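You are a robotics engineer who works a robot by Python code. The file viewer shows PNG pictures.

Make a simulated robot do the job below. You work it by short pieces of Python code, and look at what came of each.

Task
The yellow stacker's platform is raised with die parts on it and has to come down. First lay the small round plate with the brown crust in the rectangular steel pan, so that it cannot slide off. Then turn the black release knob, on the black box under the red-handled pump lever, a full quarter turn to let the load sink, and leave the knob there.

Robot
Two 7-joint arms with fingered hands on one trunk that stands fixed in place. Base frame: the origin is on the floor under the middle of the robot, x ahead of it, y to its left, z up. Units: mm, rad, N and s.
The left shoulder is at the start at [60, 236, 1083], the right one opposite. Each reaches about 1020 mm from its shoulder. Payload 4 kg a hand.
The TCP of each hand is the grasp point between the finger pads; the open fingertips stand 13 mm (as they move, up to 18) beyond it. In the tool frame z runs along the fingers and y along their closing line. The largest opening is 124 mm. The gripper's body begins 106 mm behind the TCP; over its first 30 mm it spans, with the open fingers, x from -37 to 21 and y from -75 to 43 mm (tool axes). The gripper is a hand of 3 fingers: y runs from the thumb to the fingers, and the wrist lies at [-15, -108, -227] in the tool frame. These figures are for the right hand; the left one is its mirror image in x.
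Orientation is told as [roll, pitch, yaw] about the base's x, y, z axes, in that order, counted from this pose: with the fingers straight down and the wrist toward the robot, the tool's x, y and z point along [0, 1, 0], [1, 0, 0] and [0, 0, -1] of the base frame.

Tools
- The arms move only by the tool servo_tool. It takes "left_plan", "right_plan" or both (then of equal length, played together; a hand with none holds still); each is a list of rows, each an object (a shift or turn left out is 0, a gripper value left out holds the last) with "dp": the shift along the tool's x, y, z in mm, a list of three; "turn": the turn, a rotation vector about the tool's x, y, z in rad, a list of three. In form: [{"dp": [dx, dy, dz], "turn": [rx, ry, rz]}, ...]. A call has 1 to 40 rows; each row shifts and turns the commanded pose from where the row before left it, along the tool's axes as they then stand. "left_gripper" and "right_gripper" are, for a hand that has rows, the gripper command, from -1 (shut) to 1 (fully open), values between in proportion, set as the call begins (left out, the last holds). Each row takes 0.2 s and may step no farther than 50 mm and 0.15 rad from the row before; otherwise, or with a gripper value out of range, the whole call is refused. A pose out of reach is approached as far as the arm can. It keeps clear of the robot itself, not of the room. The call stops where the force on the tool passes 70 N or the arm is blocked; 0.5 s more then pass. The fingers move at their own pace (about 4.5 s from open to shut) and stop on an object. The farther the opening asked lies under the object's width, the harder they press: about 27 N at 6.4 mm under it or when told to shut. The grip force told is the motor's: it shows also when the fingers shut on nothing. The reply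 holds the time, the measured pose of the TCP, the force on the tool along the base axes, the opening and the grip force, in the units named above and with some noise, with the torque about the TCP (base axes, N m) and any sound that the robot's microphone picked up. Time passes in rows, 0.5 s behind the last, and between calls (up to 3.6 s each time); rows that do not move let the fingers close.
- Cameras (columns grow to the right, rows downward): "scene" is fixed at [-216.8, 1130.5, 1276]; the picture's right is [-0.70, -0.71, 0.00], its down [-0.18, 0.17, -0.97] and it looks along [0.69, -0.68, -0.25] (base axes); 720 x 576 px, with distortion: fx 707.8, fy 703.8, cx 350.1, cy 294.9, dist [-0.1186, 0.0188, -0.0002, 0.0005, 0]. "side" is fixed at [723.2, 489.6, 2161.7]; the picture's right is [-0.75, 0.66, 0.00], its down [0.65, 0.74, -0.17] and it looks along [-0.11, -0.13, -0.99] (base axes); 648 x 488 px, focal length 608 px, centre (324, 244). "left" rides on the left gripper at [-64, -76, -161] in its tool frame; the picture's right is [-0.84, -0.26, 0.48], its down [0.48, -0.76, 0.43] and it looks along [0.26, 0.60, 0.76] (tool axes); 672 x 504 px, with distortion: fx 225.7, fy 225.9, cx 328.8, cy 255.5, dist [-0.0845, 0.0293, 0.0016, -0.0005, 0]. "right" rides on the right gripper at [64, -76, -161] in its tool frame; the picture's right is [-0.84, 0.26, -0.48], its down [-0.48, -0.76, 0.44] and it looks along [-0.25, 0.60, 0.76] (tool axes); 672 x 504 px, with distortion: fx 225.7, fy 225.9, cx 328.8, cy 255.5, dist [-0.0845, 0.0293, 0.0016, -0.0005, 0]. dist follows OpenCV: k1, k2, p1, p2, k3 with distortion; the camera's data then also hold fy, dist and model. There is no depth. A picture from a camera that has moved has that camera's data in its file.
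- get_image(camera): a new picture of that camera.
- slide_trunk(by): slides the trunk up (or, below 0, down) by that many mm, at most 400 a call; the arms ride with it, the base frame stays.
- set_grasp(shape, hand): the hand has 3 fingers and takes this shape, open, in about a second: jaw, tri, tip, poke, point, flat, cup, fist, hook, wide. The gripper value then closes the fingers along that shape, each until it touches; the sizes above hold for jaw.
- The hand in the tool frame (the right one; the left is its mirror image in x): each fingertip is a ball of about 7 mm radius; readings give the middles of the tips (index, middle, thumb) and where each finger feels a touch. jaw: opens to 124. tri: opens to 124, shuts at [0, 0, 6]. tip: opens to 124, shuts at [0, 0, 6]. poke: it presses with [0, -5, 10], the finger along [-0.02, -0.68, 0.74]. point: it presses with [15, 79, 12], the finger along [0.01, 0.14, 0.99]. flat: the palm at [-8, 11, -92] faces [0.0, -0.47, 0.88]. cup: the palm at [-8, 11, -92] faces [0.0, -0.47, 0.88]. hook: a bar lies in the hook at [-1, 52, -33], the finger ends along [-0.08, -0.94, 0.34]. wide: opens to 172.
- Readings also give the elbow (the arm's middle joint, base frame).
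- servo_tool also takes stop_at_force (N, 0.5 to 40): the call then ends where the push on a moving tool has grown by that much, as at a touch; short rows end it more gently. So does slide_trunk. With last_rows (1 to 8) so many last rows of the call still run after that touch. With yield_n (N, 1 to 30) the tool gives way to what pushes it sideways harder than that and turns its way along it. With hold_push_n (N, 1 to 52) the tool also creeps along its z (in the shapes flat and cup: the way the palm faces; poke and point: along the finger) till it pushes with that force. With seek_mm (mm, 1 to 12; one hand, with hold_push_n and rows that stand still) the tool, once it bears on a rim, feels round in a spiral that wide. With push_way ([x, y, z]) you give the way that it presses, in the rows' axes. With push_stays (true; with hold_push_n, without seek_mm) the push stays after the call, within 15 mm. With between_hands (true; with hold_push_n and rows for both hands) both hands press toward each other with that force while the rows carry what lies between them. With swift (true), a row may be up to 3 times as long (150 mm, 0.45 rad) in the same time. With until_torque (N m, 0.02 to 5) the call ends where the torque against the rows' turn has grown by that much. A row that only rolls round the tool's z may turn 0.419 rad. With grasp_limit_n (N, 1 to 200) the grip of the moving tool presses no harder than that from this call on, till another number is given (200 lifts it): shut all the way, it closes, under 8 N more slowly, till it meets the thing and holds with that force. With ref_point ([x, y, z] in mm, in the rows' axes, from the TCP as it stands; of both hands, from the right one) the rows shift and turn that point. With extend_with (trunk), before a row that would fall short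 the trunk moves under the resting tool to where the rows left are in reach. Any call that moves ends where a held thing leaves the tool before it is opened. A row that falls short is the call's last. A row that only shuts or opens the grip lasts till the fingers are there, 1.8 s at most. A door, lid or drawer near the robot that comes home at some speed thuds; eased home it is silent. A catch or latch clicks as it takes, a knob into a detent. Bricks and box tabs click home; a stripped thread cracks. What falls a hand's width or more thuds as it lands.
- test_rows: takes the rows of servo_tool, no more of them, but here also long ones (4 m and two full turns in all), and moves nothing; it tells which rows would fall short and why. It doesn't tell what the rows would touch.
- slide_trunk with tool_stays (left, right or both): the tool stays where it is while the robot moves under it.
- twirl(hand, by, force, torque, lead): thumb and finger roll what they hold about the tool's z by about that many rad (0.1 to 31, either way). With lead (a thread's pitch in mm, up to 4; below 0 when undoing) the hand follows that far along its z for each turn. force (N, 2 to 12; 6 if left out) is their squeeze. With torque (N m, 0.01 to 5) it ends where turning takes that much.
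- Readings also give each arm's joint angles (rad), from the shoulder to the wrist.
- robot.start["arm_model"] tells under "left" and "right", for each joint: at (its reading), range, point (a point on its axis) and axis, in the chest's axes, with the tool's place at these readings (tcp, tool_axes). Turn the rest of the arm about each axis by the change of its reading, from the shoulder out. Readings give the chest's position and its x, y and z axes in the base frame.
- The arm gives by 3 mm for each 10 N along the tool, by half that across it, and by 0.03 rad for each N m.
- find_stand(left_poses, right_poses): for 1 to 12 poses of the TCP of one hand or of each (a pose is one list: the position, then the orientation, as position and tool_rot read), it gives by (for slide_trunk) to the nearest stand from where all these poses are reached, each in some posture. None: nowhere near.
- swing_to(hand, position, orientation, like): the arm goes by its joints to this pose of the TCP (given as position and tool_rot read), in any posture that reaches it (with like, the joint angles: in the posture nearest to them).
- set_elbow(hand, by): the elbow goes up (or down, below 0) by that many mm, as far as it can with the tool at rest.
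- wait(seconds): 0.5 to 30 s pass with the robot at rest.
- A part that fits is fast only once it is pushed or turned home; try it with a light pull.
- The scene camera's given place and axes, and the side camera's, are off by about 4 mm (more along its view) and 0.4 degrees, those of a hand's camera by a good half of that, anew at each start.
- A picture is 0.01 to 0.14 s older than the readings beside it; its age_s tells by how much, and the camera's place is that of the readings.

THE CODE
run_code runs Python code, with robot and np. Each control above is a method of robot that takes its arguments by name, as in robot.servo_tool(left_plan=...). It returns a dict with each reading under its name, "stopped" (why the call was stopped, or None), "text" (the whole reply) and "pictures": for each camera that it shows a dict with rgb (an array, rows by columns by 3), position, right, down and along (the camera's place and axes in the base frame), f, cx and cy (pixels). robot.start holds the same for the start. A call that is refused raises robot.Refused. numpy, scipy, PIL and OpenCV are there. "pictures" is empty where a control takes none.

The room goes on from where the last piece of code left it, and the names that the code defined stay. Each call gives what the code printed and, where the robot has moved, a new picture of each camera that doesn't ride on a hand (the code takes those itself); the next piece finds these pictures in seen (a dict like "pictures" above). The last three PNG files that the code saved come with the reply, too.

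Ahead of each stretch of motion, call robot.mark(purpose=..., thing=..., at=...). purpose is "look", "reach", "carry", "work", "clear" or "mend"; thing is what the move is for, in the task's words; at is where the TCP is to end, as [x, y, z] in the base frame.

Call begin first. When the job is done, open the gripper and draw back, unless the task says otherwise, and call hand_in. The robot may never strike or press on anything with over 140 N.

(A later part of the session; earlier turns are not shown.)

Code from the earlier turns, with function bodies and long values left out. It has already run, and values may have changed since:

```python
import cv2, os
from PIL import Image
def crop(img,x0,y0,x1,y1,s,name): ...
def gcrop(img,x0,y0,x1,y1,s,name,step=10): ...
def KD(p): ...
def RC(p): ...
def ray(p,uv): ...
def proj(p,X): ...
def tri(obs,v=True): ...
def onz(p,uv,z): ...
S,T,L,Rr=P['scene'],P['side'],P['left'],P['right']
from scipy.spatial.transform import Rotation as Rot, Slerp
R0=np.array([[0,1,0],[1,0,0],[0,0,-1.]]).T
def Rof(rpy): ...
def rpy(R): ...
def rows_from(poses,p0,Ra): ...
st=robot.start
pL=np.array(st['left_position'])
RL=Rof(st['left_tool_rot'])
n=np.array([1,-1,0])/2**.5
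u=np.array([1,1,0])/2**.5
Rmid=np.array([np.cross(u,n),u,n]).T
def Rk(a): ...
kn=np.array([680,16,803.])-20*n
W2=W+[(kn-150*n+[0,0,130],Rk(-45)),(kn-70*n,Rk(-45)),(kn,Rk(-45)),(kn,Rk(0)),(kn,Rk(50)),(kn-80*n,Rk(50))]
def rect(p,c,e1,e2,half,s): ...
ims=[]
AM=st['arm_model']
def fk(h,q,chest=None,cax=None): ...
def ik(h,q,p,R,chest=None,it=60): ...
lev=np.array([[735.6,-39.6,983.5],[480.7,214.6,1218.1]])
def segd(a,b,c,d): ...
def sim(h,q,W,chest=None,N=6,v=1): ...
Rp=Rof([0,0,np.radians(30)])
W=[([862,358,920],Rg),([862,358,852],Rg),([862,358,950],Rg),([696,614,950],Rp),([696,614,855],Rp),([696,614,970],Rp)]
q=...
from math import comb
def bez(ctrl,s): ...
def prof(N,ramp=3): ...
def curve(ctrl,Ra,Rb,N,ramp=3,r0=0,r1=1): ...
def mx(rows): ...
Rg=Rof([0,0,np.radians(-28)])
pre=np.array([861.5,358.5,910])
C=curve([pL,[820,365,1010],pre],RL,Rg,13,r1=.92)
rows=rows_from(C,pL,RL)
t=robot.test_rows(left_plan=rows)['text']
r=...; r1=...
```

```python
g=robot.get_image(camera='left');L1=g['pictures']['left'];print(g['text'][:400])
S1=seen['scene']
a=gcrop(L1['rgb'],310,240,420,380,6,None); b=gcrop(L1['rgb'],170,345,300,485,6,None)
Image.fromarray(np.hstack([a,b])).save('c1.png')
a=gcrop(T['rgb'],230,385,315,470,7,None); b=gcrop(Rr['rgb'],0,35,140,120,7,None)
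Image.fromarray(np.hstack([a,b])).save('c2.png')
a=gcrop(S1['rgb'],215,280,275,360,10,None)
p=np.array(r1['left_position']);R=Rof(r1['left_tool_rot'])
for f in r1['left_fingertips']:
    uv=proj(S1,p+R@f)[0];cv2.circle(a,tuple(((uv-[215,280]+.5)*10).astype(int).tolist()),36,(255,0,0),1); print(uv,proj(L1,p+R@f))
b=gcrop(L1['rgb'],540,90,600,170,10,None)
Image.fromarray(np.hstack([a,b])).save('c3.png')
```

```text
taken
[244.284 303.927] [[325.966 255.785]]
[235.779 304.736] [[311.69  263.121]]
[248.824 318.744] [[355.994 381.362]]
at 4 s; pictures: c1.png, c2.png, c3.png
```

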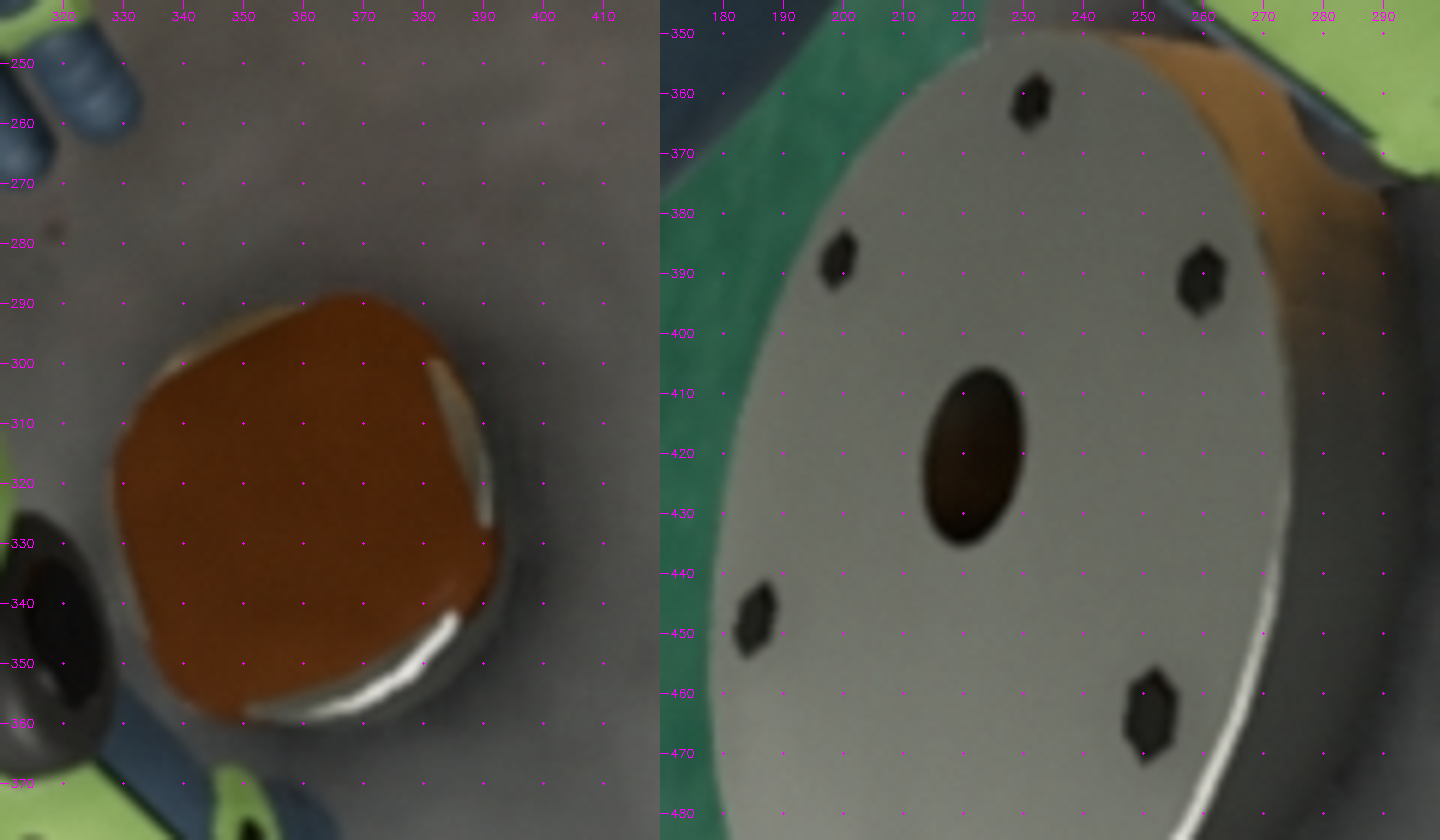

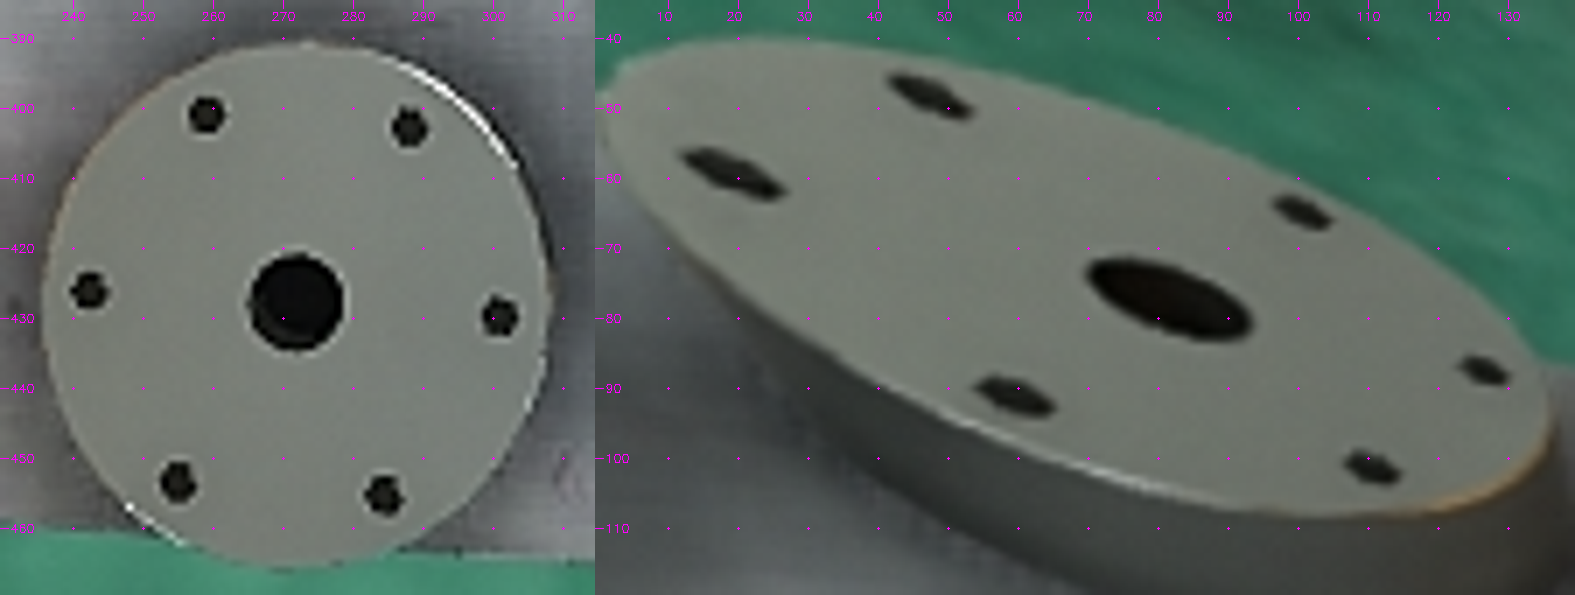

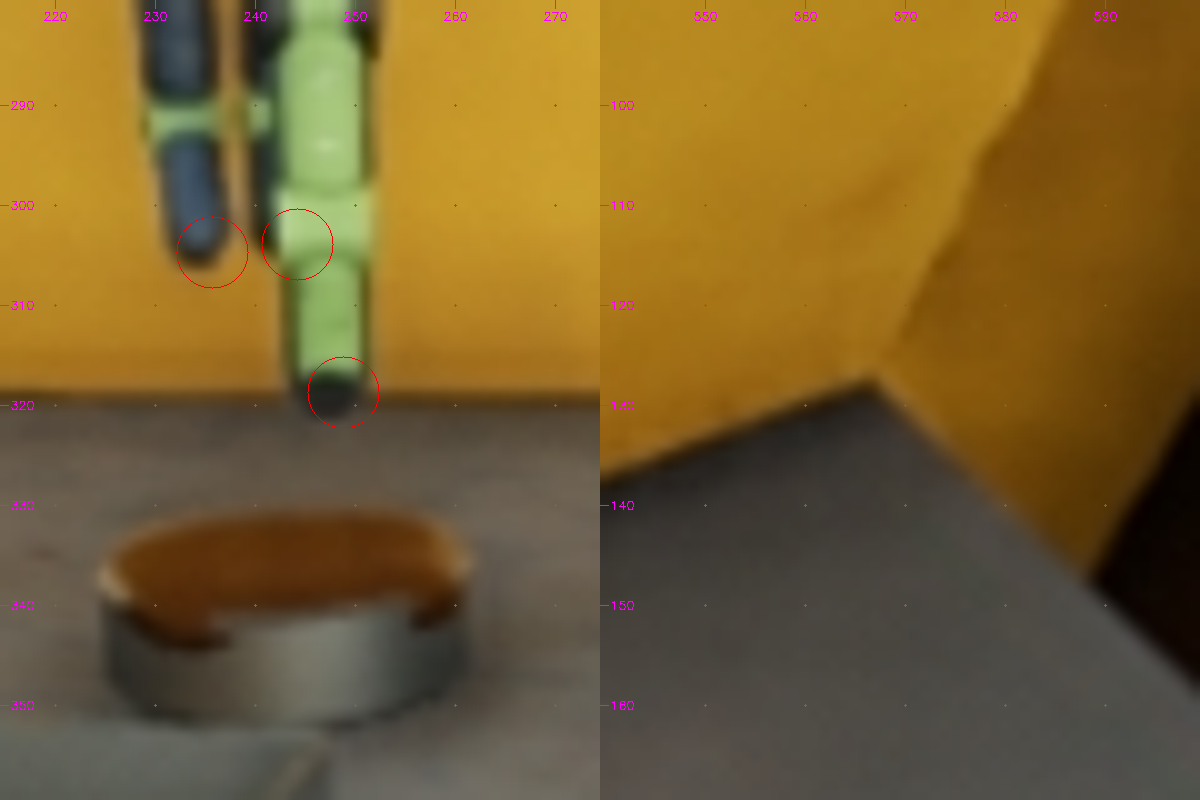

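```python
from scipy.optimize import least_squares
CAM={'S':(S,'scene'),'T':(T,'side'),'L':(L,'left'),'R':(Rr,'right'),'L1':(L1,'left')}
OBS={'pan0':{'S':(247,353),'T':(347.3,332.7)},'pan1':{'S':(220,386.5),'T':(418,345.3)},'pan2':{'S':(90,379.5),'T':(403,443.5)},'pan3':{'S':(131,347.7),'T':(330.3,430)},
'A':{'T':(259,401),'R':(110.5,101.5),'L1':(259.7,391),'S':(180.5,336.7)},
'B':{'T':(288,402.7),'R':(59.5,91),'L1':(251,463.7),'S':(172.7,347)},
'C':{'T':(301,429.7),'R':(19.3,59.4)},
'D':{'T':(284.5,455.3),'R':(47.5,48.3),'L1':(185.3,447.5),'S':(115.5,346.6)},
'E':{'T':(255,453.4),'R':(100.5,65),'L1':(199,387.7),'S':(125.7,336.2)},
'F':{'T':(242.4,426),'R':(126.5,87.5),'L1':(231.3,361.3),'S':(157.5,331.4)},
'l0':{'S':(408.7,324.3),'T':(196.2,194),'L':(536.5,140.3),'R':(266,285.5)},
'l1':{'S':(448.3,324.6),'T':(199.8,158.5),'L':(615,132),'R':(282,326)},
'l2':{'S':(447,362),'T':(208,169),'L':(587,174),'R':(269.5,333.5)},
'l3':{'S':(407.7,362),'T':(204,203),'L':(527,174.7),'R':(256,298)},
'mark':{'S':(426,344.8),'T':(214.5,184),'L':(555.5,167.7),'R':(253.2,312)},
'spot':{'S':(218.7,334.7),'L':(348,167.5),'L1':(318.5,277.8)},
'corner':{'S':(374,320),'T':(163,227),'L':(494,125),'L1':(567,127.5)},
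'plate':{'S':(243,336.3),'T':(233.7,346.7),'L':(355,183),'R':(162,152.5),'L1':(360,323)}}
p=np.array(r1['left_position']);R=Rof(r1['left_tool_rot']);ft=[p+R@f for f in r1['left_fingertips']]
KN=[('S',ft[1],(234,302.8)),('S',ft[2],(247.3,317.8)),('L1',ft[0],(326.5,256.3)),('L1',ft[1],(312.3,264.5))]
names=['scene','side','left','right']
def adj(p,d):
    q=dict(p);R=RC(p);q['position']=p['position']+R@d[:3];R=R@Rot.from_rotvec(d[3:]/1000).as_matrix();q['right'],q['down'],q['along']=R.T;return q
def BA():
    ks=list(OBS);X0=np.array([tri([(CAM[c][0],uv) for c,uv in OBS[k].items()],False) for k in ks])
    hc=[c for c in CAM if CAM[c][1] in('left','right')];o=24+6*len(hc)
    def cams(x):
        cs={c:adj(p,x[6*names.index(nm):][:6]) for c,(p,nm) in CAM.items()}
        for i,c in enumerate(hc): cs[c]=adj(cs[c],x[24+6*i:][:6])
        return cs
    sig=np.r_[[2.5,2.5,4,4.5,4.5,4.5]*2,[1.3,1.3,2,2.5,2.5,2.5]*2,[.3,.3,.3,1,1,1]*len(hc)]
    def f(x):
        cs=cams(x);X=x[o:].reshape(-1,3);e=[x[:o]/sig]
        for k,XX in zip(ks,X):
            for c,uv in OBS[k].items(): e.append((proj(cs[c],XX)[0]-uv)/(1.2 if k in('corner','plate') else .4))
        for c,XX,uv in KN:e.append((proj(cs[c],XX)[0]-uv)/.7)
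        return np.concatenate(e)
    s=least_squares(f,np.r_[np.zeros(o),X0.ravel()],loss='soft_l1')
    print('rms',np.sqrt(np.mean(s.fun**2)));print(s.x[:o].reshape(-1,6))
    return {nm:s.x[6*i:6*i+6] for i,nm in enumerate(names)},dict(zip(ks,s.x[o:].reshape(-1,3))),cams(s.x)
DC,XP,CS=BA()
for k in XP:print(k,XP[k].round(1))
def circ(c,r,e1=np.array([1,0,0]),e2=np.array([0,1,0])):
    t=np.linspace(0,2*np.pi,60)[:,None];return np.array(c)+r*(np.cos(t)*e1+np.sin(t)*e2)
def over(p,box,s,sets,img=None):
    a=gcrop(p['rgb'] if img is None else img,*box,s,None)
    for X in sets:
        for uv in proj(p,X): cv2.circle(a,tuple(((uv-box[:2]+.5)*s).astype(int).tolist()),1,(0,255,255),-1)
    return a
c=XP['plate'];sets=[circ([c[0],c[1],850],35.5),circ([c[0],c[1],830],35.5)]
Image.fromarray(np.hstack([over(CS['S'],(215,310,275,370),10,sets),over(CS['L1'],(310,275,410,375),6,sets),over(CS['R'],(133,125,193,185),10,sets)])).save('c1.png')
```

```text
rms 0.37861538156560365
[[-0.653  0.29   5.81  -2.53   2.192 -0.327]
 [-0.085 -0.973 -0.968  1.043 -0.339 -0.261]
 [-0.471 -0.708 -2.172  0.429  0.385 -2.   ]
 [ 0.3    0.27  -0.655 -0.84   0.463  1.769]
 [ 0.037 -0.039 -0.023  0.175  0.346 -0.231]
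 [ 0.016  0.014 -0.014 -0.128  0.073  0.237]
 [-0.061  0.006 -0.01  -0.105 -0.276 -0.025]]
pan0 [663.4 493.4 901.1]
pan1 [572.1 608.1 901.8]
pan2 [726.1 730.4 901.3]
pan3 [817.7 615.5 900.9]
A [891.7 477.7 872.1]
B [849.1 520.  872.3]
C [864.4 577.9 872. ]
D [922.6 593.5 872.1]
E [965.  551.2 872.3]
F [949.5 493.  872.6]
l0 [710.2  43.  843.4]
l1 [651.4 -16.9 842.7]
l2 [650.  -15.7 759.6]
l3 [709.4  43.3 759.4]
mark [663.5  39.9 808.3]
spot [956.4 349.8 832.7]
corner [812.8  45.3 830.5]
plate [860.5 356.4 853.2]
at 4 s; pictures: c1.png
```

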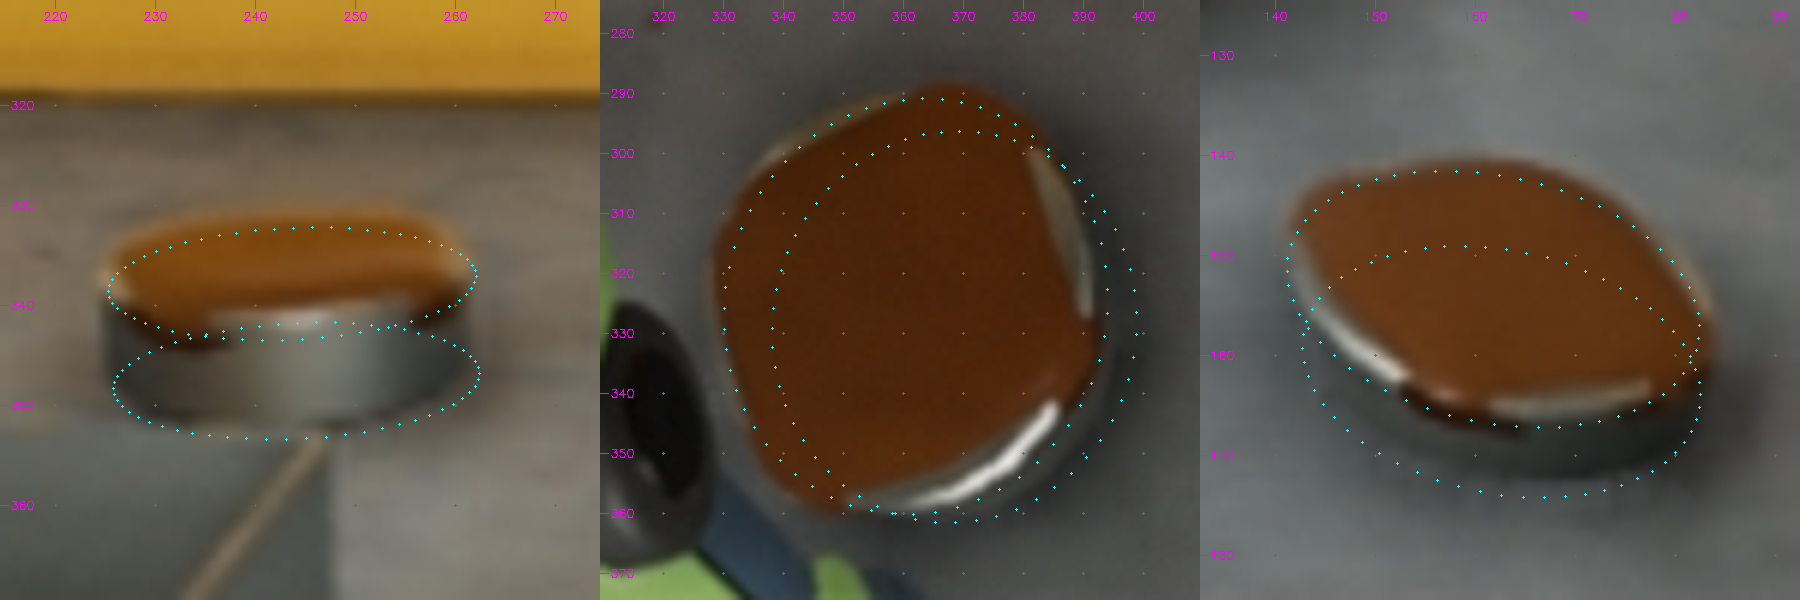

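```python
def cur(r,h='left'): return np.array(r[h+'_position']),Rof(r[h+'_tool_rot'])
def show(r,h='left'):
    o='right' if h=='left' else 'left'
    print('\n'.join(l for l in r['text'].split('\n') if not l.startswith(o+'_') and not l.startswith('chest ax') and not l.startswith('trunk tr')));print('stopped',r['stopped'])
p,R=cur(r1)
rows=rows_from(curve([p,[861.3,357.3,848]],R,R,5,ramp=2),p,R)
r=robot.servo_tool(left_plan=rows);show(r)
if np.linalg.norm(np.array(r['left_position'])-[861.3,357.3,848])<2.5 and np.linalg.norm(r['left_force'])<4:
    r=robot.servo_tool(left_plan=[{}]*3,left_gripper=-1);show(r)
L2=robot.get_image(camera='left')['pictures']['left'];S2=robot.get_image(camera='scene')['pictures']['scene']
Image.fromarray(np.hstack([gcrop(L2['rgb'],260,230,420,410,5,None,20),gcrop(S2['rgb'],205,280,285,370,10,None)])).save('c1.png')
```

```text
t: 5.4
left_position: [861.1, 357.2, 846.5]
left_tool_rot: [-0.003, 0.002, -0.491]
left_force: [0.8, -0.1, -0.2]
left_wrist_torque: [0.02, 0.02, 0.03]
left_opening: 96.3
left_grasp_force: 0.1
left_shape: jaw
left_fingertips: [[-7.4, 54.0, 4.4], [9.5, 55.6, 5.2], [-0.1, -56.0, 4.2]]
left_joint angles: [0.314, 1.094, 0.185, 0.836, -0.044, 0.672, -0.838]
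left_elbow: [416.2, 387.4, 1182.1]
left joints allow a turn about the tool's z of: [0.349, -1.92]
chest position: [3.4, 0.5, 1082.4]
stopped None
t: 7.3
left_position: [860.9, 357.8, 847.6]
left_tool_rot: [-0.002, 0.005, -0.488]
left_force: [-2.6, -1.3, 2.0]
left_mean force: [-0.39, -0.23, 0.49]
left_wrist_torque: [0.08, 0.12, 0.03]
left_opening: 76.9
left_grasp_force: 26.7
left_shape: jaw
left_fingertips: [[-7.5, 39.4, 5.5], [9.3, 38.9, 4.8], [-0.4, -46.7, 5.9]]
left_touch: [[-7.2, 34.8, 4.3], [8.6, 35.2, 5.4], [0.0, -35.3, -3.6]]
left_joint angles: [0.312, 1.094, 0.18, 0.833, -0.045, 0.677, -0.834]
left_elbow: [416.0, 387.6, 1182.1]
left joints allow a turn about the tool's z of: [0.349, -1.92]
chest position: [3.0, 0.3, 1082.4]
stopped None
at 7 s; pictures: scene, side, c1.png
```

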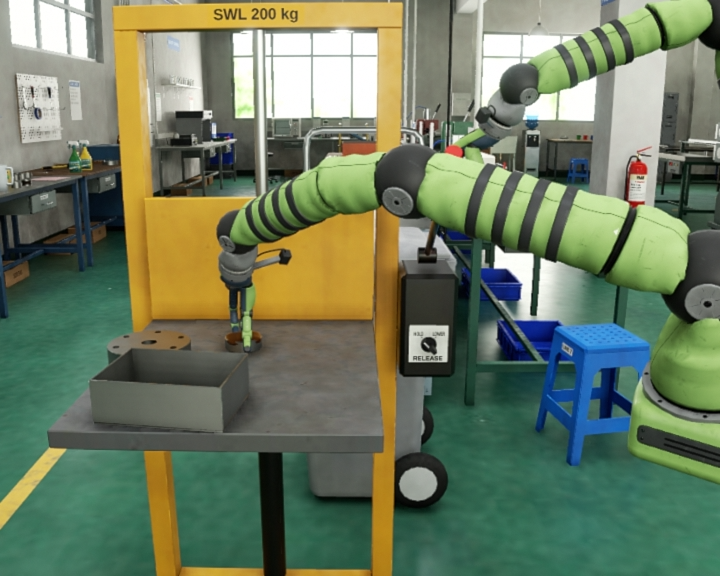

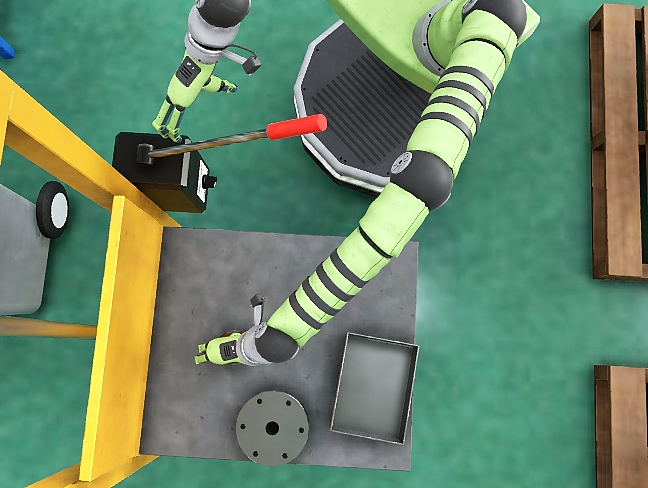

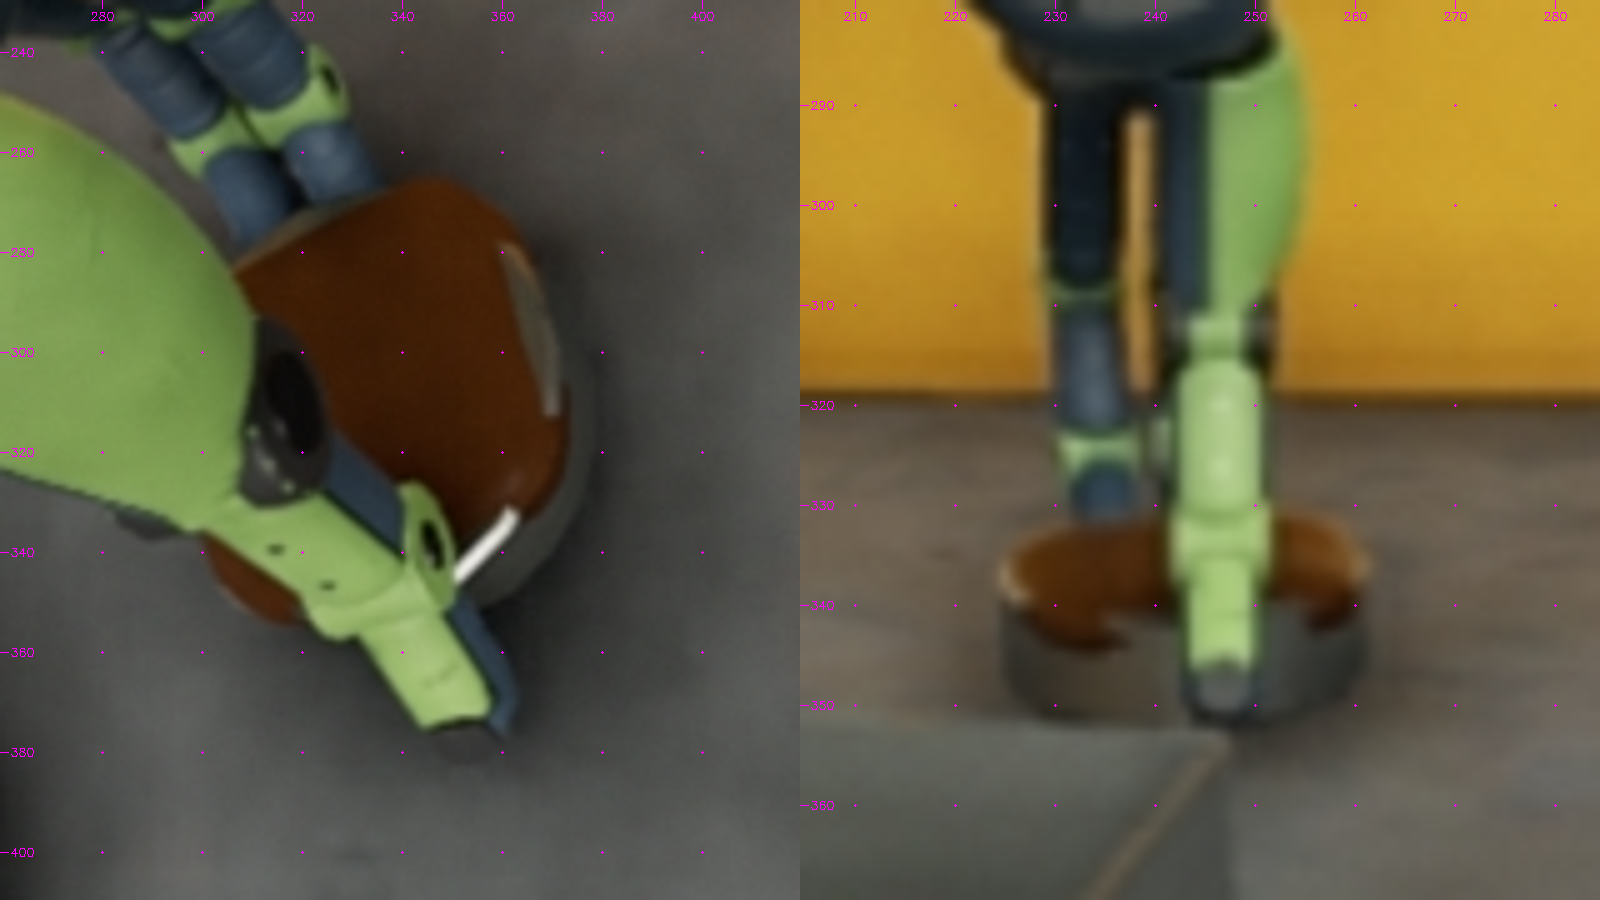

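```python
pc=np.mean([XP[f'pan{i}'] for i in range(4)],0);print(pc)
robot.mark(purpose='carry',thing='small round plate with the brown crust',at=[float(pc[0]),float(pc[1]),850])
rg=r;p,R=cur(r)
r=robot.servo_tool(left_plan=[{'dp':[0,0,-d]} for d in (3,6,7,4)]);show(r)
L3=robot.get_image(camera='left')['pictures']['left'];S3=robot.get_image(camera='scene')['pictures']['scene'];R3=robot.get_image(camera='right')['pictures']['right']
Image.fromarray(np.hstack([gcrop(L3['rgb'],280,230,400,410,5,None,20),gcrop(S3['rgb'],215,280,275,370,10,None),gcrop(R3['rgb'],120,95,200,185,10,None)])).save('c1.png')
```

```text
[694.86  611.831 901.299]
t: 8.8
left_position: [861.1, 358.3, 868.1]
left_tool_rot: [-0.002, 0.003, -0.488]
left_force: [-0.6, 0.2, 1.6]
left_wrist_torque: [0.02, 0.02, -0.01]
left_opening: 12.1
left_grasp_force: 0.1
left_shape: jaw
left_fingertips: [[-7.3, 6.9, 1.3], [8.9, 7.9, 1.5], [-0.1, -2.1, 7.6]]
left_joint angles: [0.305, 1.07, 0.18, 0.831, -0.045, 0.7, -0.826]
left_elbow: [412.9, 388.3, 1195.1]
left joints allow a turn about the tool's z of: [0.349, -1.92]
chest position: [3.2, 0.4, 1082.3]
stopped in row 4 (left hand): the held thing left the tool; the commanded pose is now the measured one
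stopped stopped in row 4 (left hand): the held thing left the tool; the commanded pose is now the measured one
at 9 s; pictures: scene, side, c1.png
```

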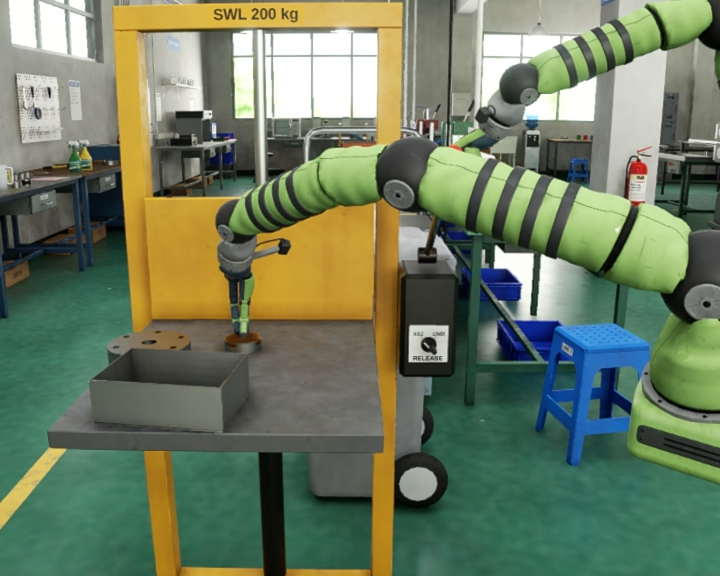

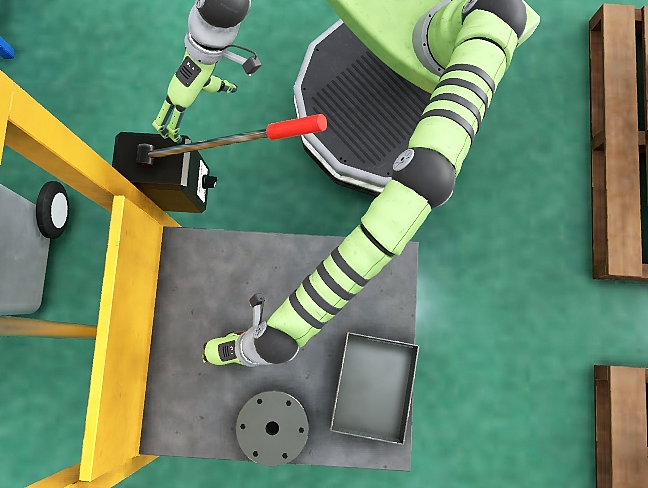

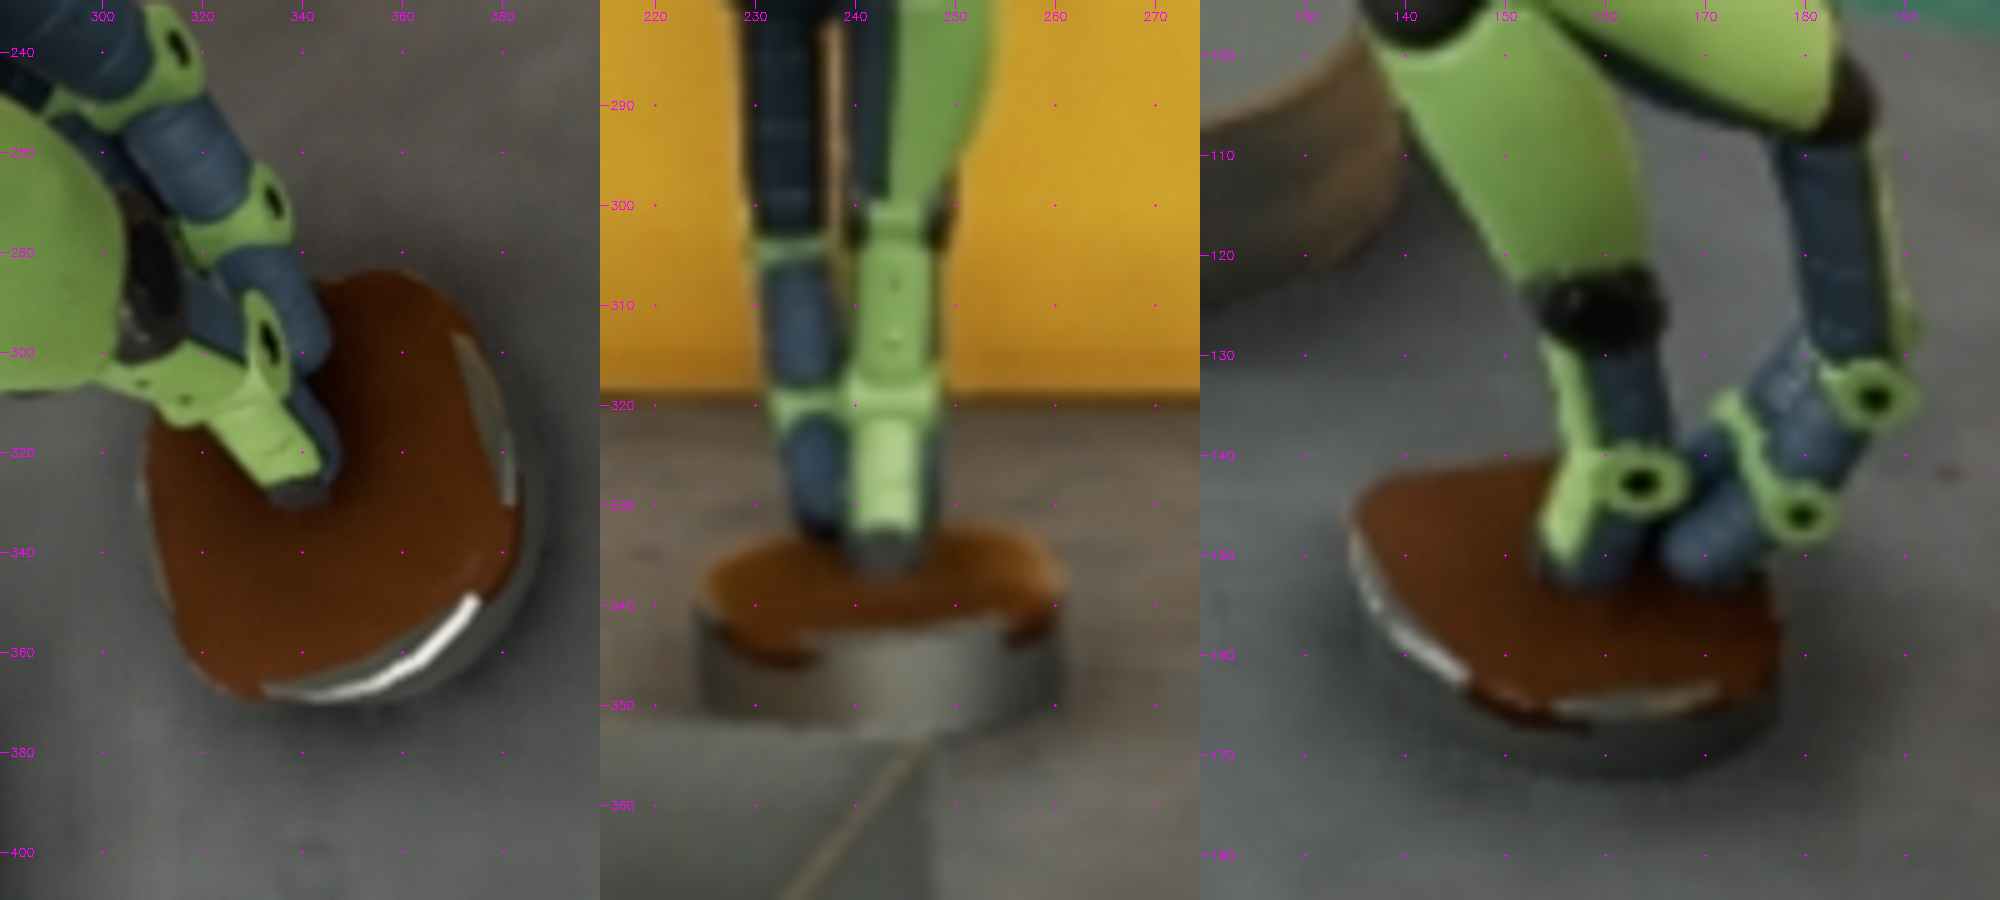

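```python
r3=r
def tool_cam(pic,rr):
    q=adj(pic,DC['left']);p,R=cur(rr);q=dict(q);q['position']=R.T@(q['position']-p)
    for k in('right','down','along'):q[k]=R.T@q[k]
    return q
def onx(c,uv,x):
    o,d=ray(c,uv);return o+d*(x-o[0])/d[0]
TC=tool_cam(L1,r1)
ims=[]
for pic,rr in((L,st),(L1,r1),(L2,rg),(L3,r3)):
    a=gcrop(pic['rgb'],290,270,390,430,5,None)
    for f in rr['left_fingertips']+rr.get('left_touch',[]):
        uv=proj(TC,f)[0];cv2.circle(a,tuple(((uv-[290,270]+.5)*5).astype(int).tolist()),4,(255,0,0),-1)
    ims.append(a)
Image.fromarray(np.hstack(ims)).save('c1.png')
for uv,rr in(((354,382),st),((352.5,382.5),r1),((346,338),rg),((333.5,298),r3)):
    print([onx(TC,uv,x).round(1) for x in(-8,-11,-14)],rr['left_fingertips'][2])
p,R=cur(r3);R3a=adj(R3,DC['right']);L3a=adj(L3,DC['left'])
for a,b in(((163.5,142.7),(333.5,298)),((179.8,146),(334.5,270)),((187,134.3),(315.5,239))):
    print(R.T@(tri([(R3a,a),(L3a,b)])-p))
g=robot.get_image(camera='right')['pictures']['right']
Image.fromarray(np.hstack([gcrop(g['rgb'],70,20,230,190,5,None),gcrop(S['rgb'],280,130,440,300,5,None)])).save('c2.png')
```

```text
[array([ -8. , -59.2, -19.4]), array([-11. , -60.1, -26.7]), array([-14. , -61.1, -34.1])] [0.2, -68.7, 1.8]
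[array([ -8. , -59.5, -21.9]), array([-11. , -60.4, -29.1]), array([-14. , -61.3, -36.3])] [-0.1, -56.0, 4.2]
[array([ -8. , -30. , -10.6]), array([-11. , -32.4, -18.4]), array([-14. , -34.9, -26.2])] [-0.4, -46.7, 5.9]
[array([ -8. ,   2.3, -11.2]), array([-11. ,  -1.8, -19. ]), array([-14. ,  -5.9, -26.8])] [-0.1, -2.1, 7.6]
[858.  351.1 883.6] [[-0.3, 0.2], [-0.5, -0.8]]
[ -7.887   0.606 -15.445]
[880.7 333.5 874.5] [[-0.3, 0.3], [-0.6, -0.7]]
[-12.707  28.906  -6.434]
[890.5 324.3 905.1] [[-0.0, 0.0], [-0.1, -0.1]]
[-16.336  41.802 -37.065]
at 9 s; pictures: c1.png, c2.png
```

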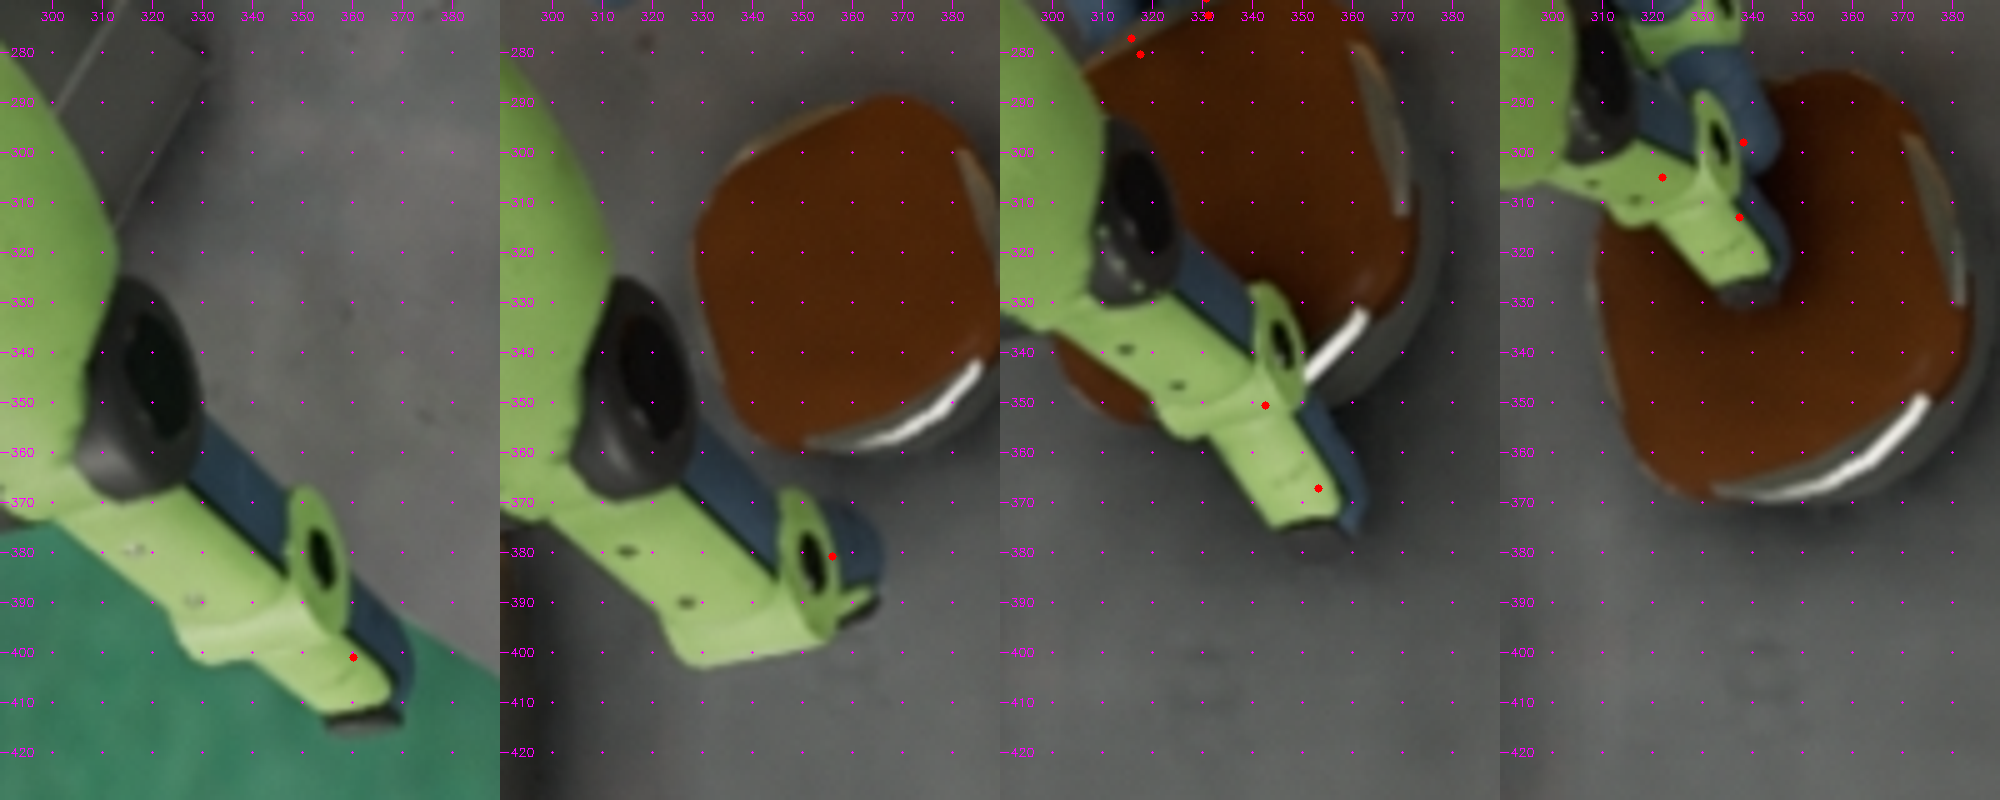

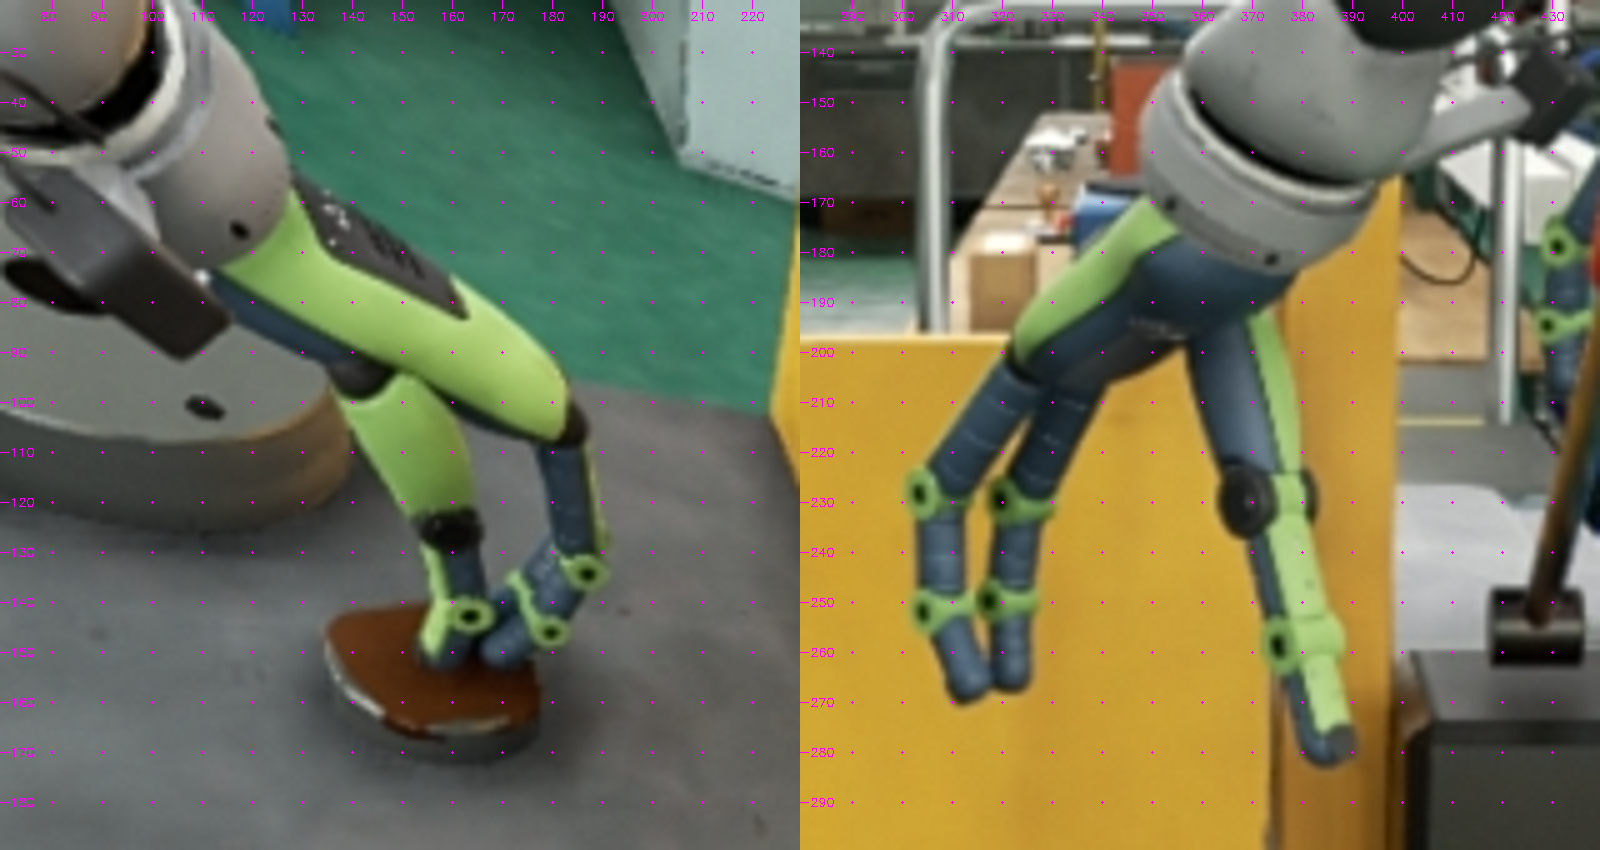

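```python
def brown(pic,box):
    x0,y0,x1,y1=box;a=pic['rgb'][y0:y1,x0:x1].astype(float)
    m=((a[...,0]>1.5*a[...,1])&(a[...,0]>2.2*a[...,2])&(a[...,0]>25)).astype(np.uint8)
    m=cv2.morphologyEx(m,cv2.MORPH_OPEN,np.ones((3,3),np.uint8))
    h=cv2.convexHull(cv2.findNonZero(m))[:,0]+[x0,y0];return h
def cen(pic,box,z):
    X=np.array([onz(pic,uv,z)[:2] for uv in brown(pic,box).astype(float)],np.float32);return cv2.minEnclosingCircle(X),cv2.minAreaRect(X)
print(cen(CS['L1'],(320,280,400,370),852));print(cen(L3a,(300,275,395,375),852))
print(cen(CS['R'],(135,135,190,175),852));print(cen(R3a,(125,135,190,175),852))
c=[853.5,360.5];sets=[circ([c[0],c[1],851.5],35.3),circ([c[0],c[1],832.5],35.3)]
Image.fromarray(np.hstack([over(CS['S'],(215,310,275,370),10,sets,S3['rgb']),over(L3a,(300,275,400,375),6,sets),over(R3a,(125,125,185,185),10,sets)])).save('c1.png')
```

```text
(((861.4549560546875, 356.4302978515625), 37.865962982177734), ((862.2689819335938, 355.6129455566406), (67.09329223632812, 61.18802261352539), 61.754615783691406))
(((853.7913818359375, 365.3858337402344), 37.58830642700195), ((853.8886108398438, 364.55096435546875), (66.87156677246094, 61.81828308105469), 61.39498519897461))
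(((861.7947387695312, 354.2701110839844), 37.354454040527344), ((862.761474609375, 355.0568542480469), (64.60419464111328, 60.555450439453125), 55.309139251708984))
(((852.593505859375, 361.7506103515625), 37.53144073486328), ((855.1095581054688, 362.7201232910156), (59.97534942626953, 64.23995971679688), 46.81151580810547))
at 9 s; pictures: c1.png
```

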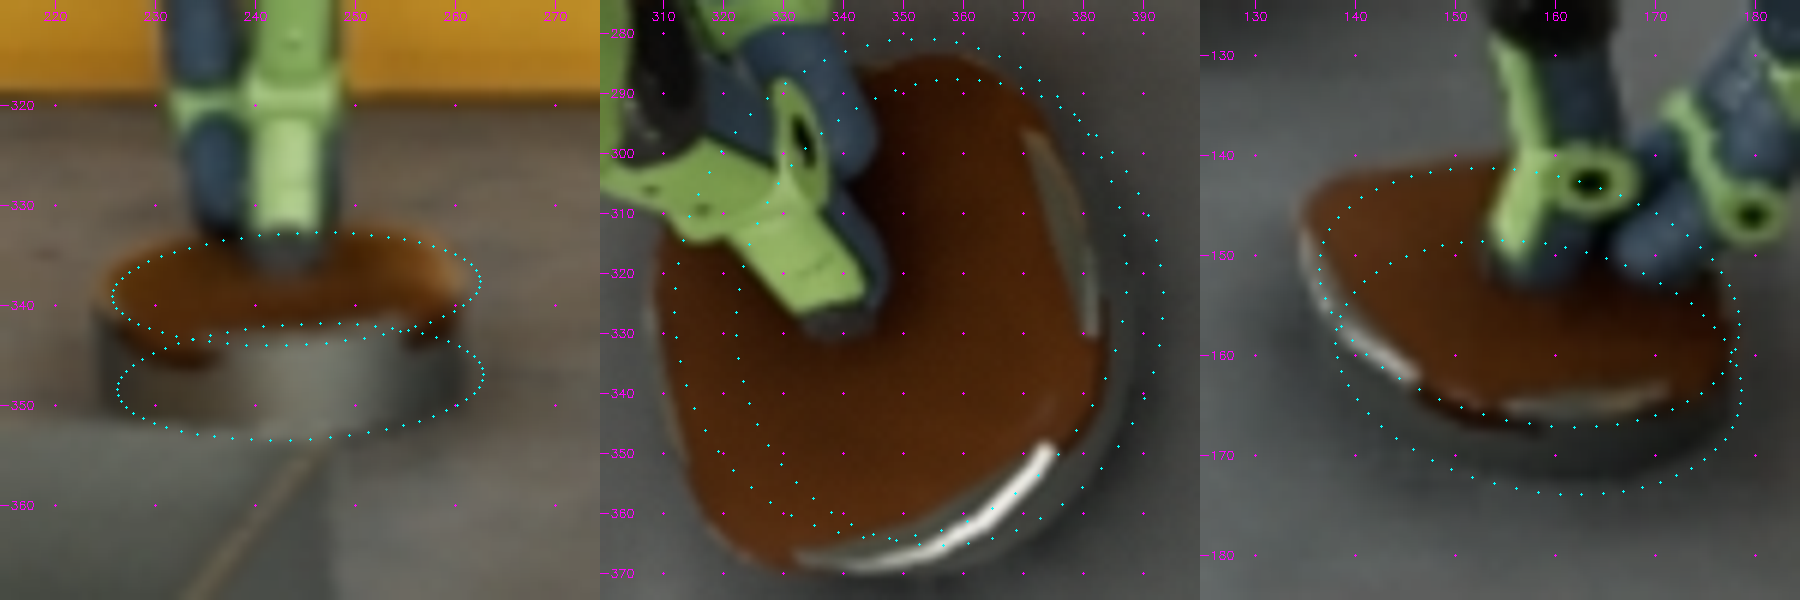

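```python
gp=np.array([853.7,365.8,847.3])
robot.mark(purpose='mend',thing='small round plate with the brown crust',at=gp.tolist())
p,R=cur(r3)
rows=rows_from(curve([p,p+[0,0,3],[gp[0],gp[1],871]],R,R,14,ramp=1),p,R)
r=robot.servo_tool(left_plan=rows,left_gripper=0.5);show(r)
La=robot.get_image(camera='left')['pictures']['left']
if r['left_opening']>84:
    p,R=cur(r)
    r=robot.servo_tool(left_plan=rows_from(curve([p,gp],R,R,4,ramp=2),p,R));show(r)
    Lb=robot.get_image(camera='left')['pictures']['left']
    r=robot.servo_tool(left_plan=[{}]*3,left_gripper=-1,grasp_limit_n=10);show(r)
L4=robot.get_image(camera='left')['pictures']['left'];R4=robot.get_image(camera='right')['pictures']['right']
Image.fromarray(np.hstack([gcrop(La['rgb'],280,230,400,410,5,None,20),gcrop(L4['rgb'],280,230,400,410,5,None,20),gcrop(R4['rgb'],110,95,200,185,10,None)])).save('c1.png')
```

```text
t: 13.2
left_position: [853.8, 366.3, 870.8]
left_tool_rot: [0.001, 0.003, -0.49]
left_force: [0.6, -0.5, 0.4]
left_wrist_torque: [-0.04, -0.02, 0.0]
left_opening: 93.4
left_grasp_force: 0.1
left_shape: jaw
left_fingertips: [[-8.3, 52.7, 4.8], [9.4, 52.4, 4.9], [0.3, -55.1, 6.0]]
left_joint angles: [0.321, 1.042, 0.187, 0.873, -0.042, 0.688, -0.836]
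left_elbow: [407.8, 392.7, 1205.6]
left joints allow a turn about the tool's z of: [0.349, -1.92]
chest position: [3.3, 0.5, 1082.4]
stopped None
t: 14.5
left_position: [855.2, 365.8, 846.4]
left_tool_rot: [0.001, 0.003, -0.49]
left_force: [0.7, 0.2, -0.1]
left_wrist_torque: [0.01, 0.01, 0.0]
left_opening: 93.4
left_grasp_force: 0.2
left_shape: jaw
left_fingertips: [[-8.3, 52.7, 4.8], [9.4, 52.4, 4.9], [0.3, -55.1, 6.0]]
left_joint angles: [0.333, 1.072, 0.192, 0.876, -0.04, 0.656, -0.853]
left_elbow: [410.7, 395.8, 1191.3]
left joints allow a turn about the tool's z of: [0.349, -1.92]
chest position: [3.3, 0.5, 1082.4]
stopped None
t: 16.5
left_position: [855.2, 365.5, 846.9]
left_tool_rot: [0.001, 0.004, -0.49]
left_force: [0.2, -0.4, 0.3]
left_mean force: [0.04, -0.18, 0.54]
left_wrist_torque: [0.0, 0.07, 0.02]
left_opening: 76.8
left_grasp_force: 9.9
left_shape: jaw
left_fingertips: [[-8.4, 39.5, 4.4], [8.6, 39.1, 5.5], [0.0, -49.5, 5.0]]
left_touch: [[-7.0, 34.2, 5.3], [8.3, 32.9, 5.6], [0.4, -35.1, -4.3]]
left_joint angles: [0.332, 1.073, 0.19, 0.874, -0.042, 0.66, -0.85]
left_elbow: [412.8, 393.2, 1191.6]
left joints allow a turn about the tool's z of: [0.349, -1.92]
chest position: [3.2, 0.4, 1082.4]
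stopped None
at 17 s; pictures: scene, side
```

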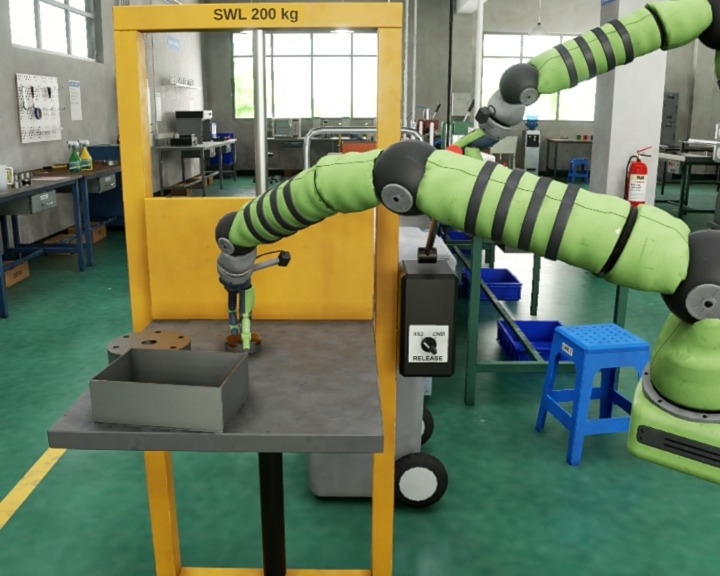

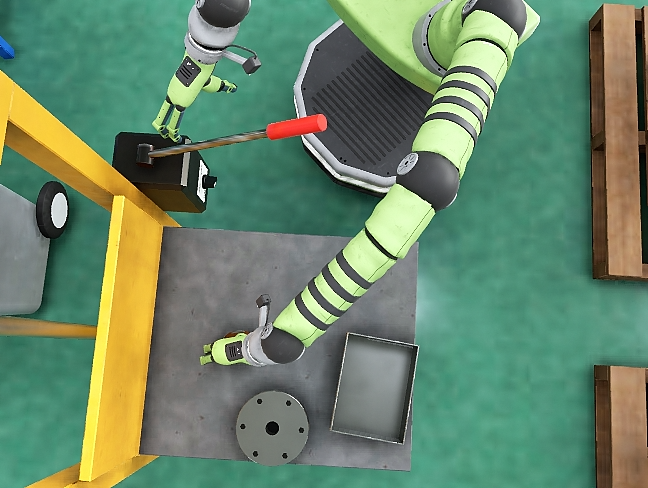

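```python
r4=r
Image.fromarray(np.hstack([gcrop(Lb['rgb'],280,230,400,410,5,None,20),gcrop(L4['rgb'],280,230,400,410,5,None,20),gcrop(R4['rgb'],110,95,200,185,10,None)])).save('d1.png')
```

```text
at 17 s; pictures: none, as the robot has not moved
```

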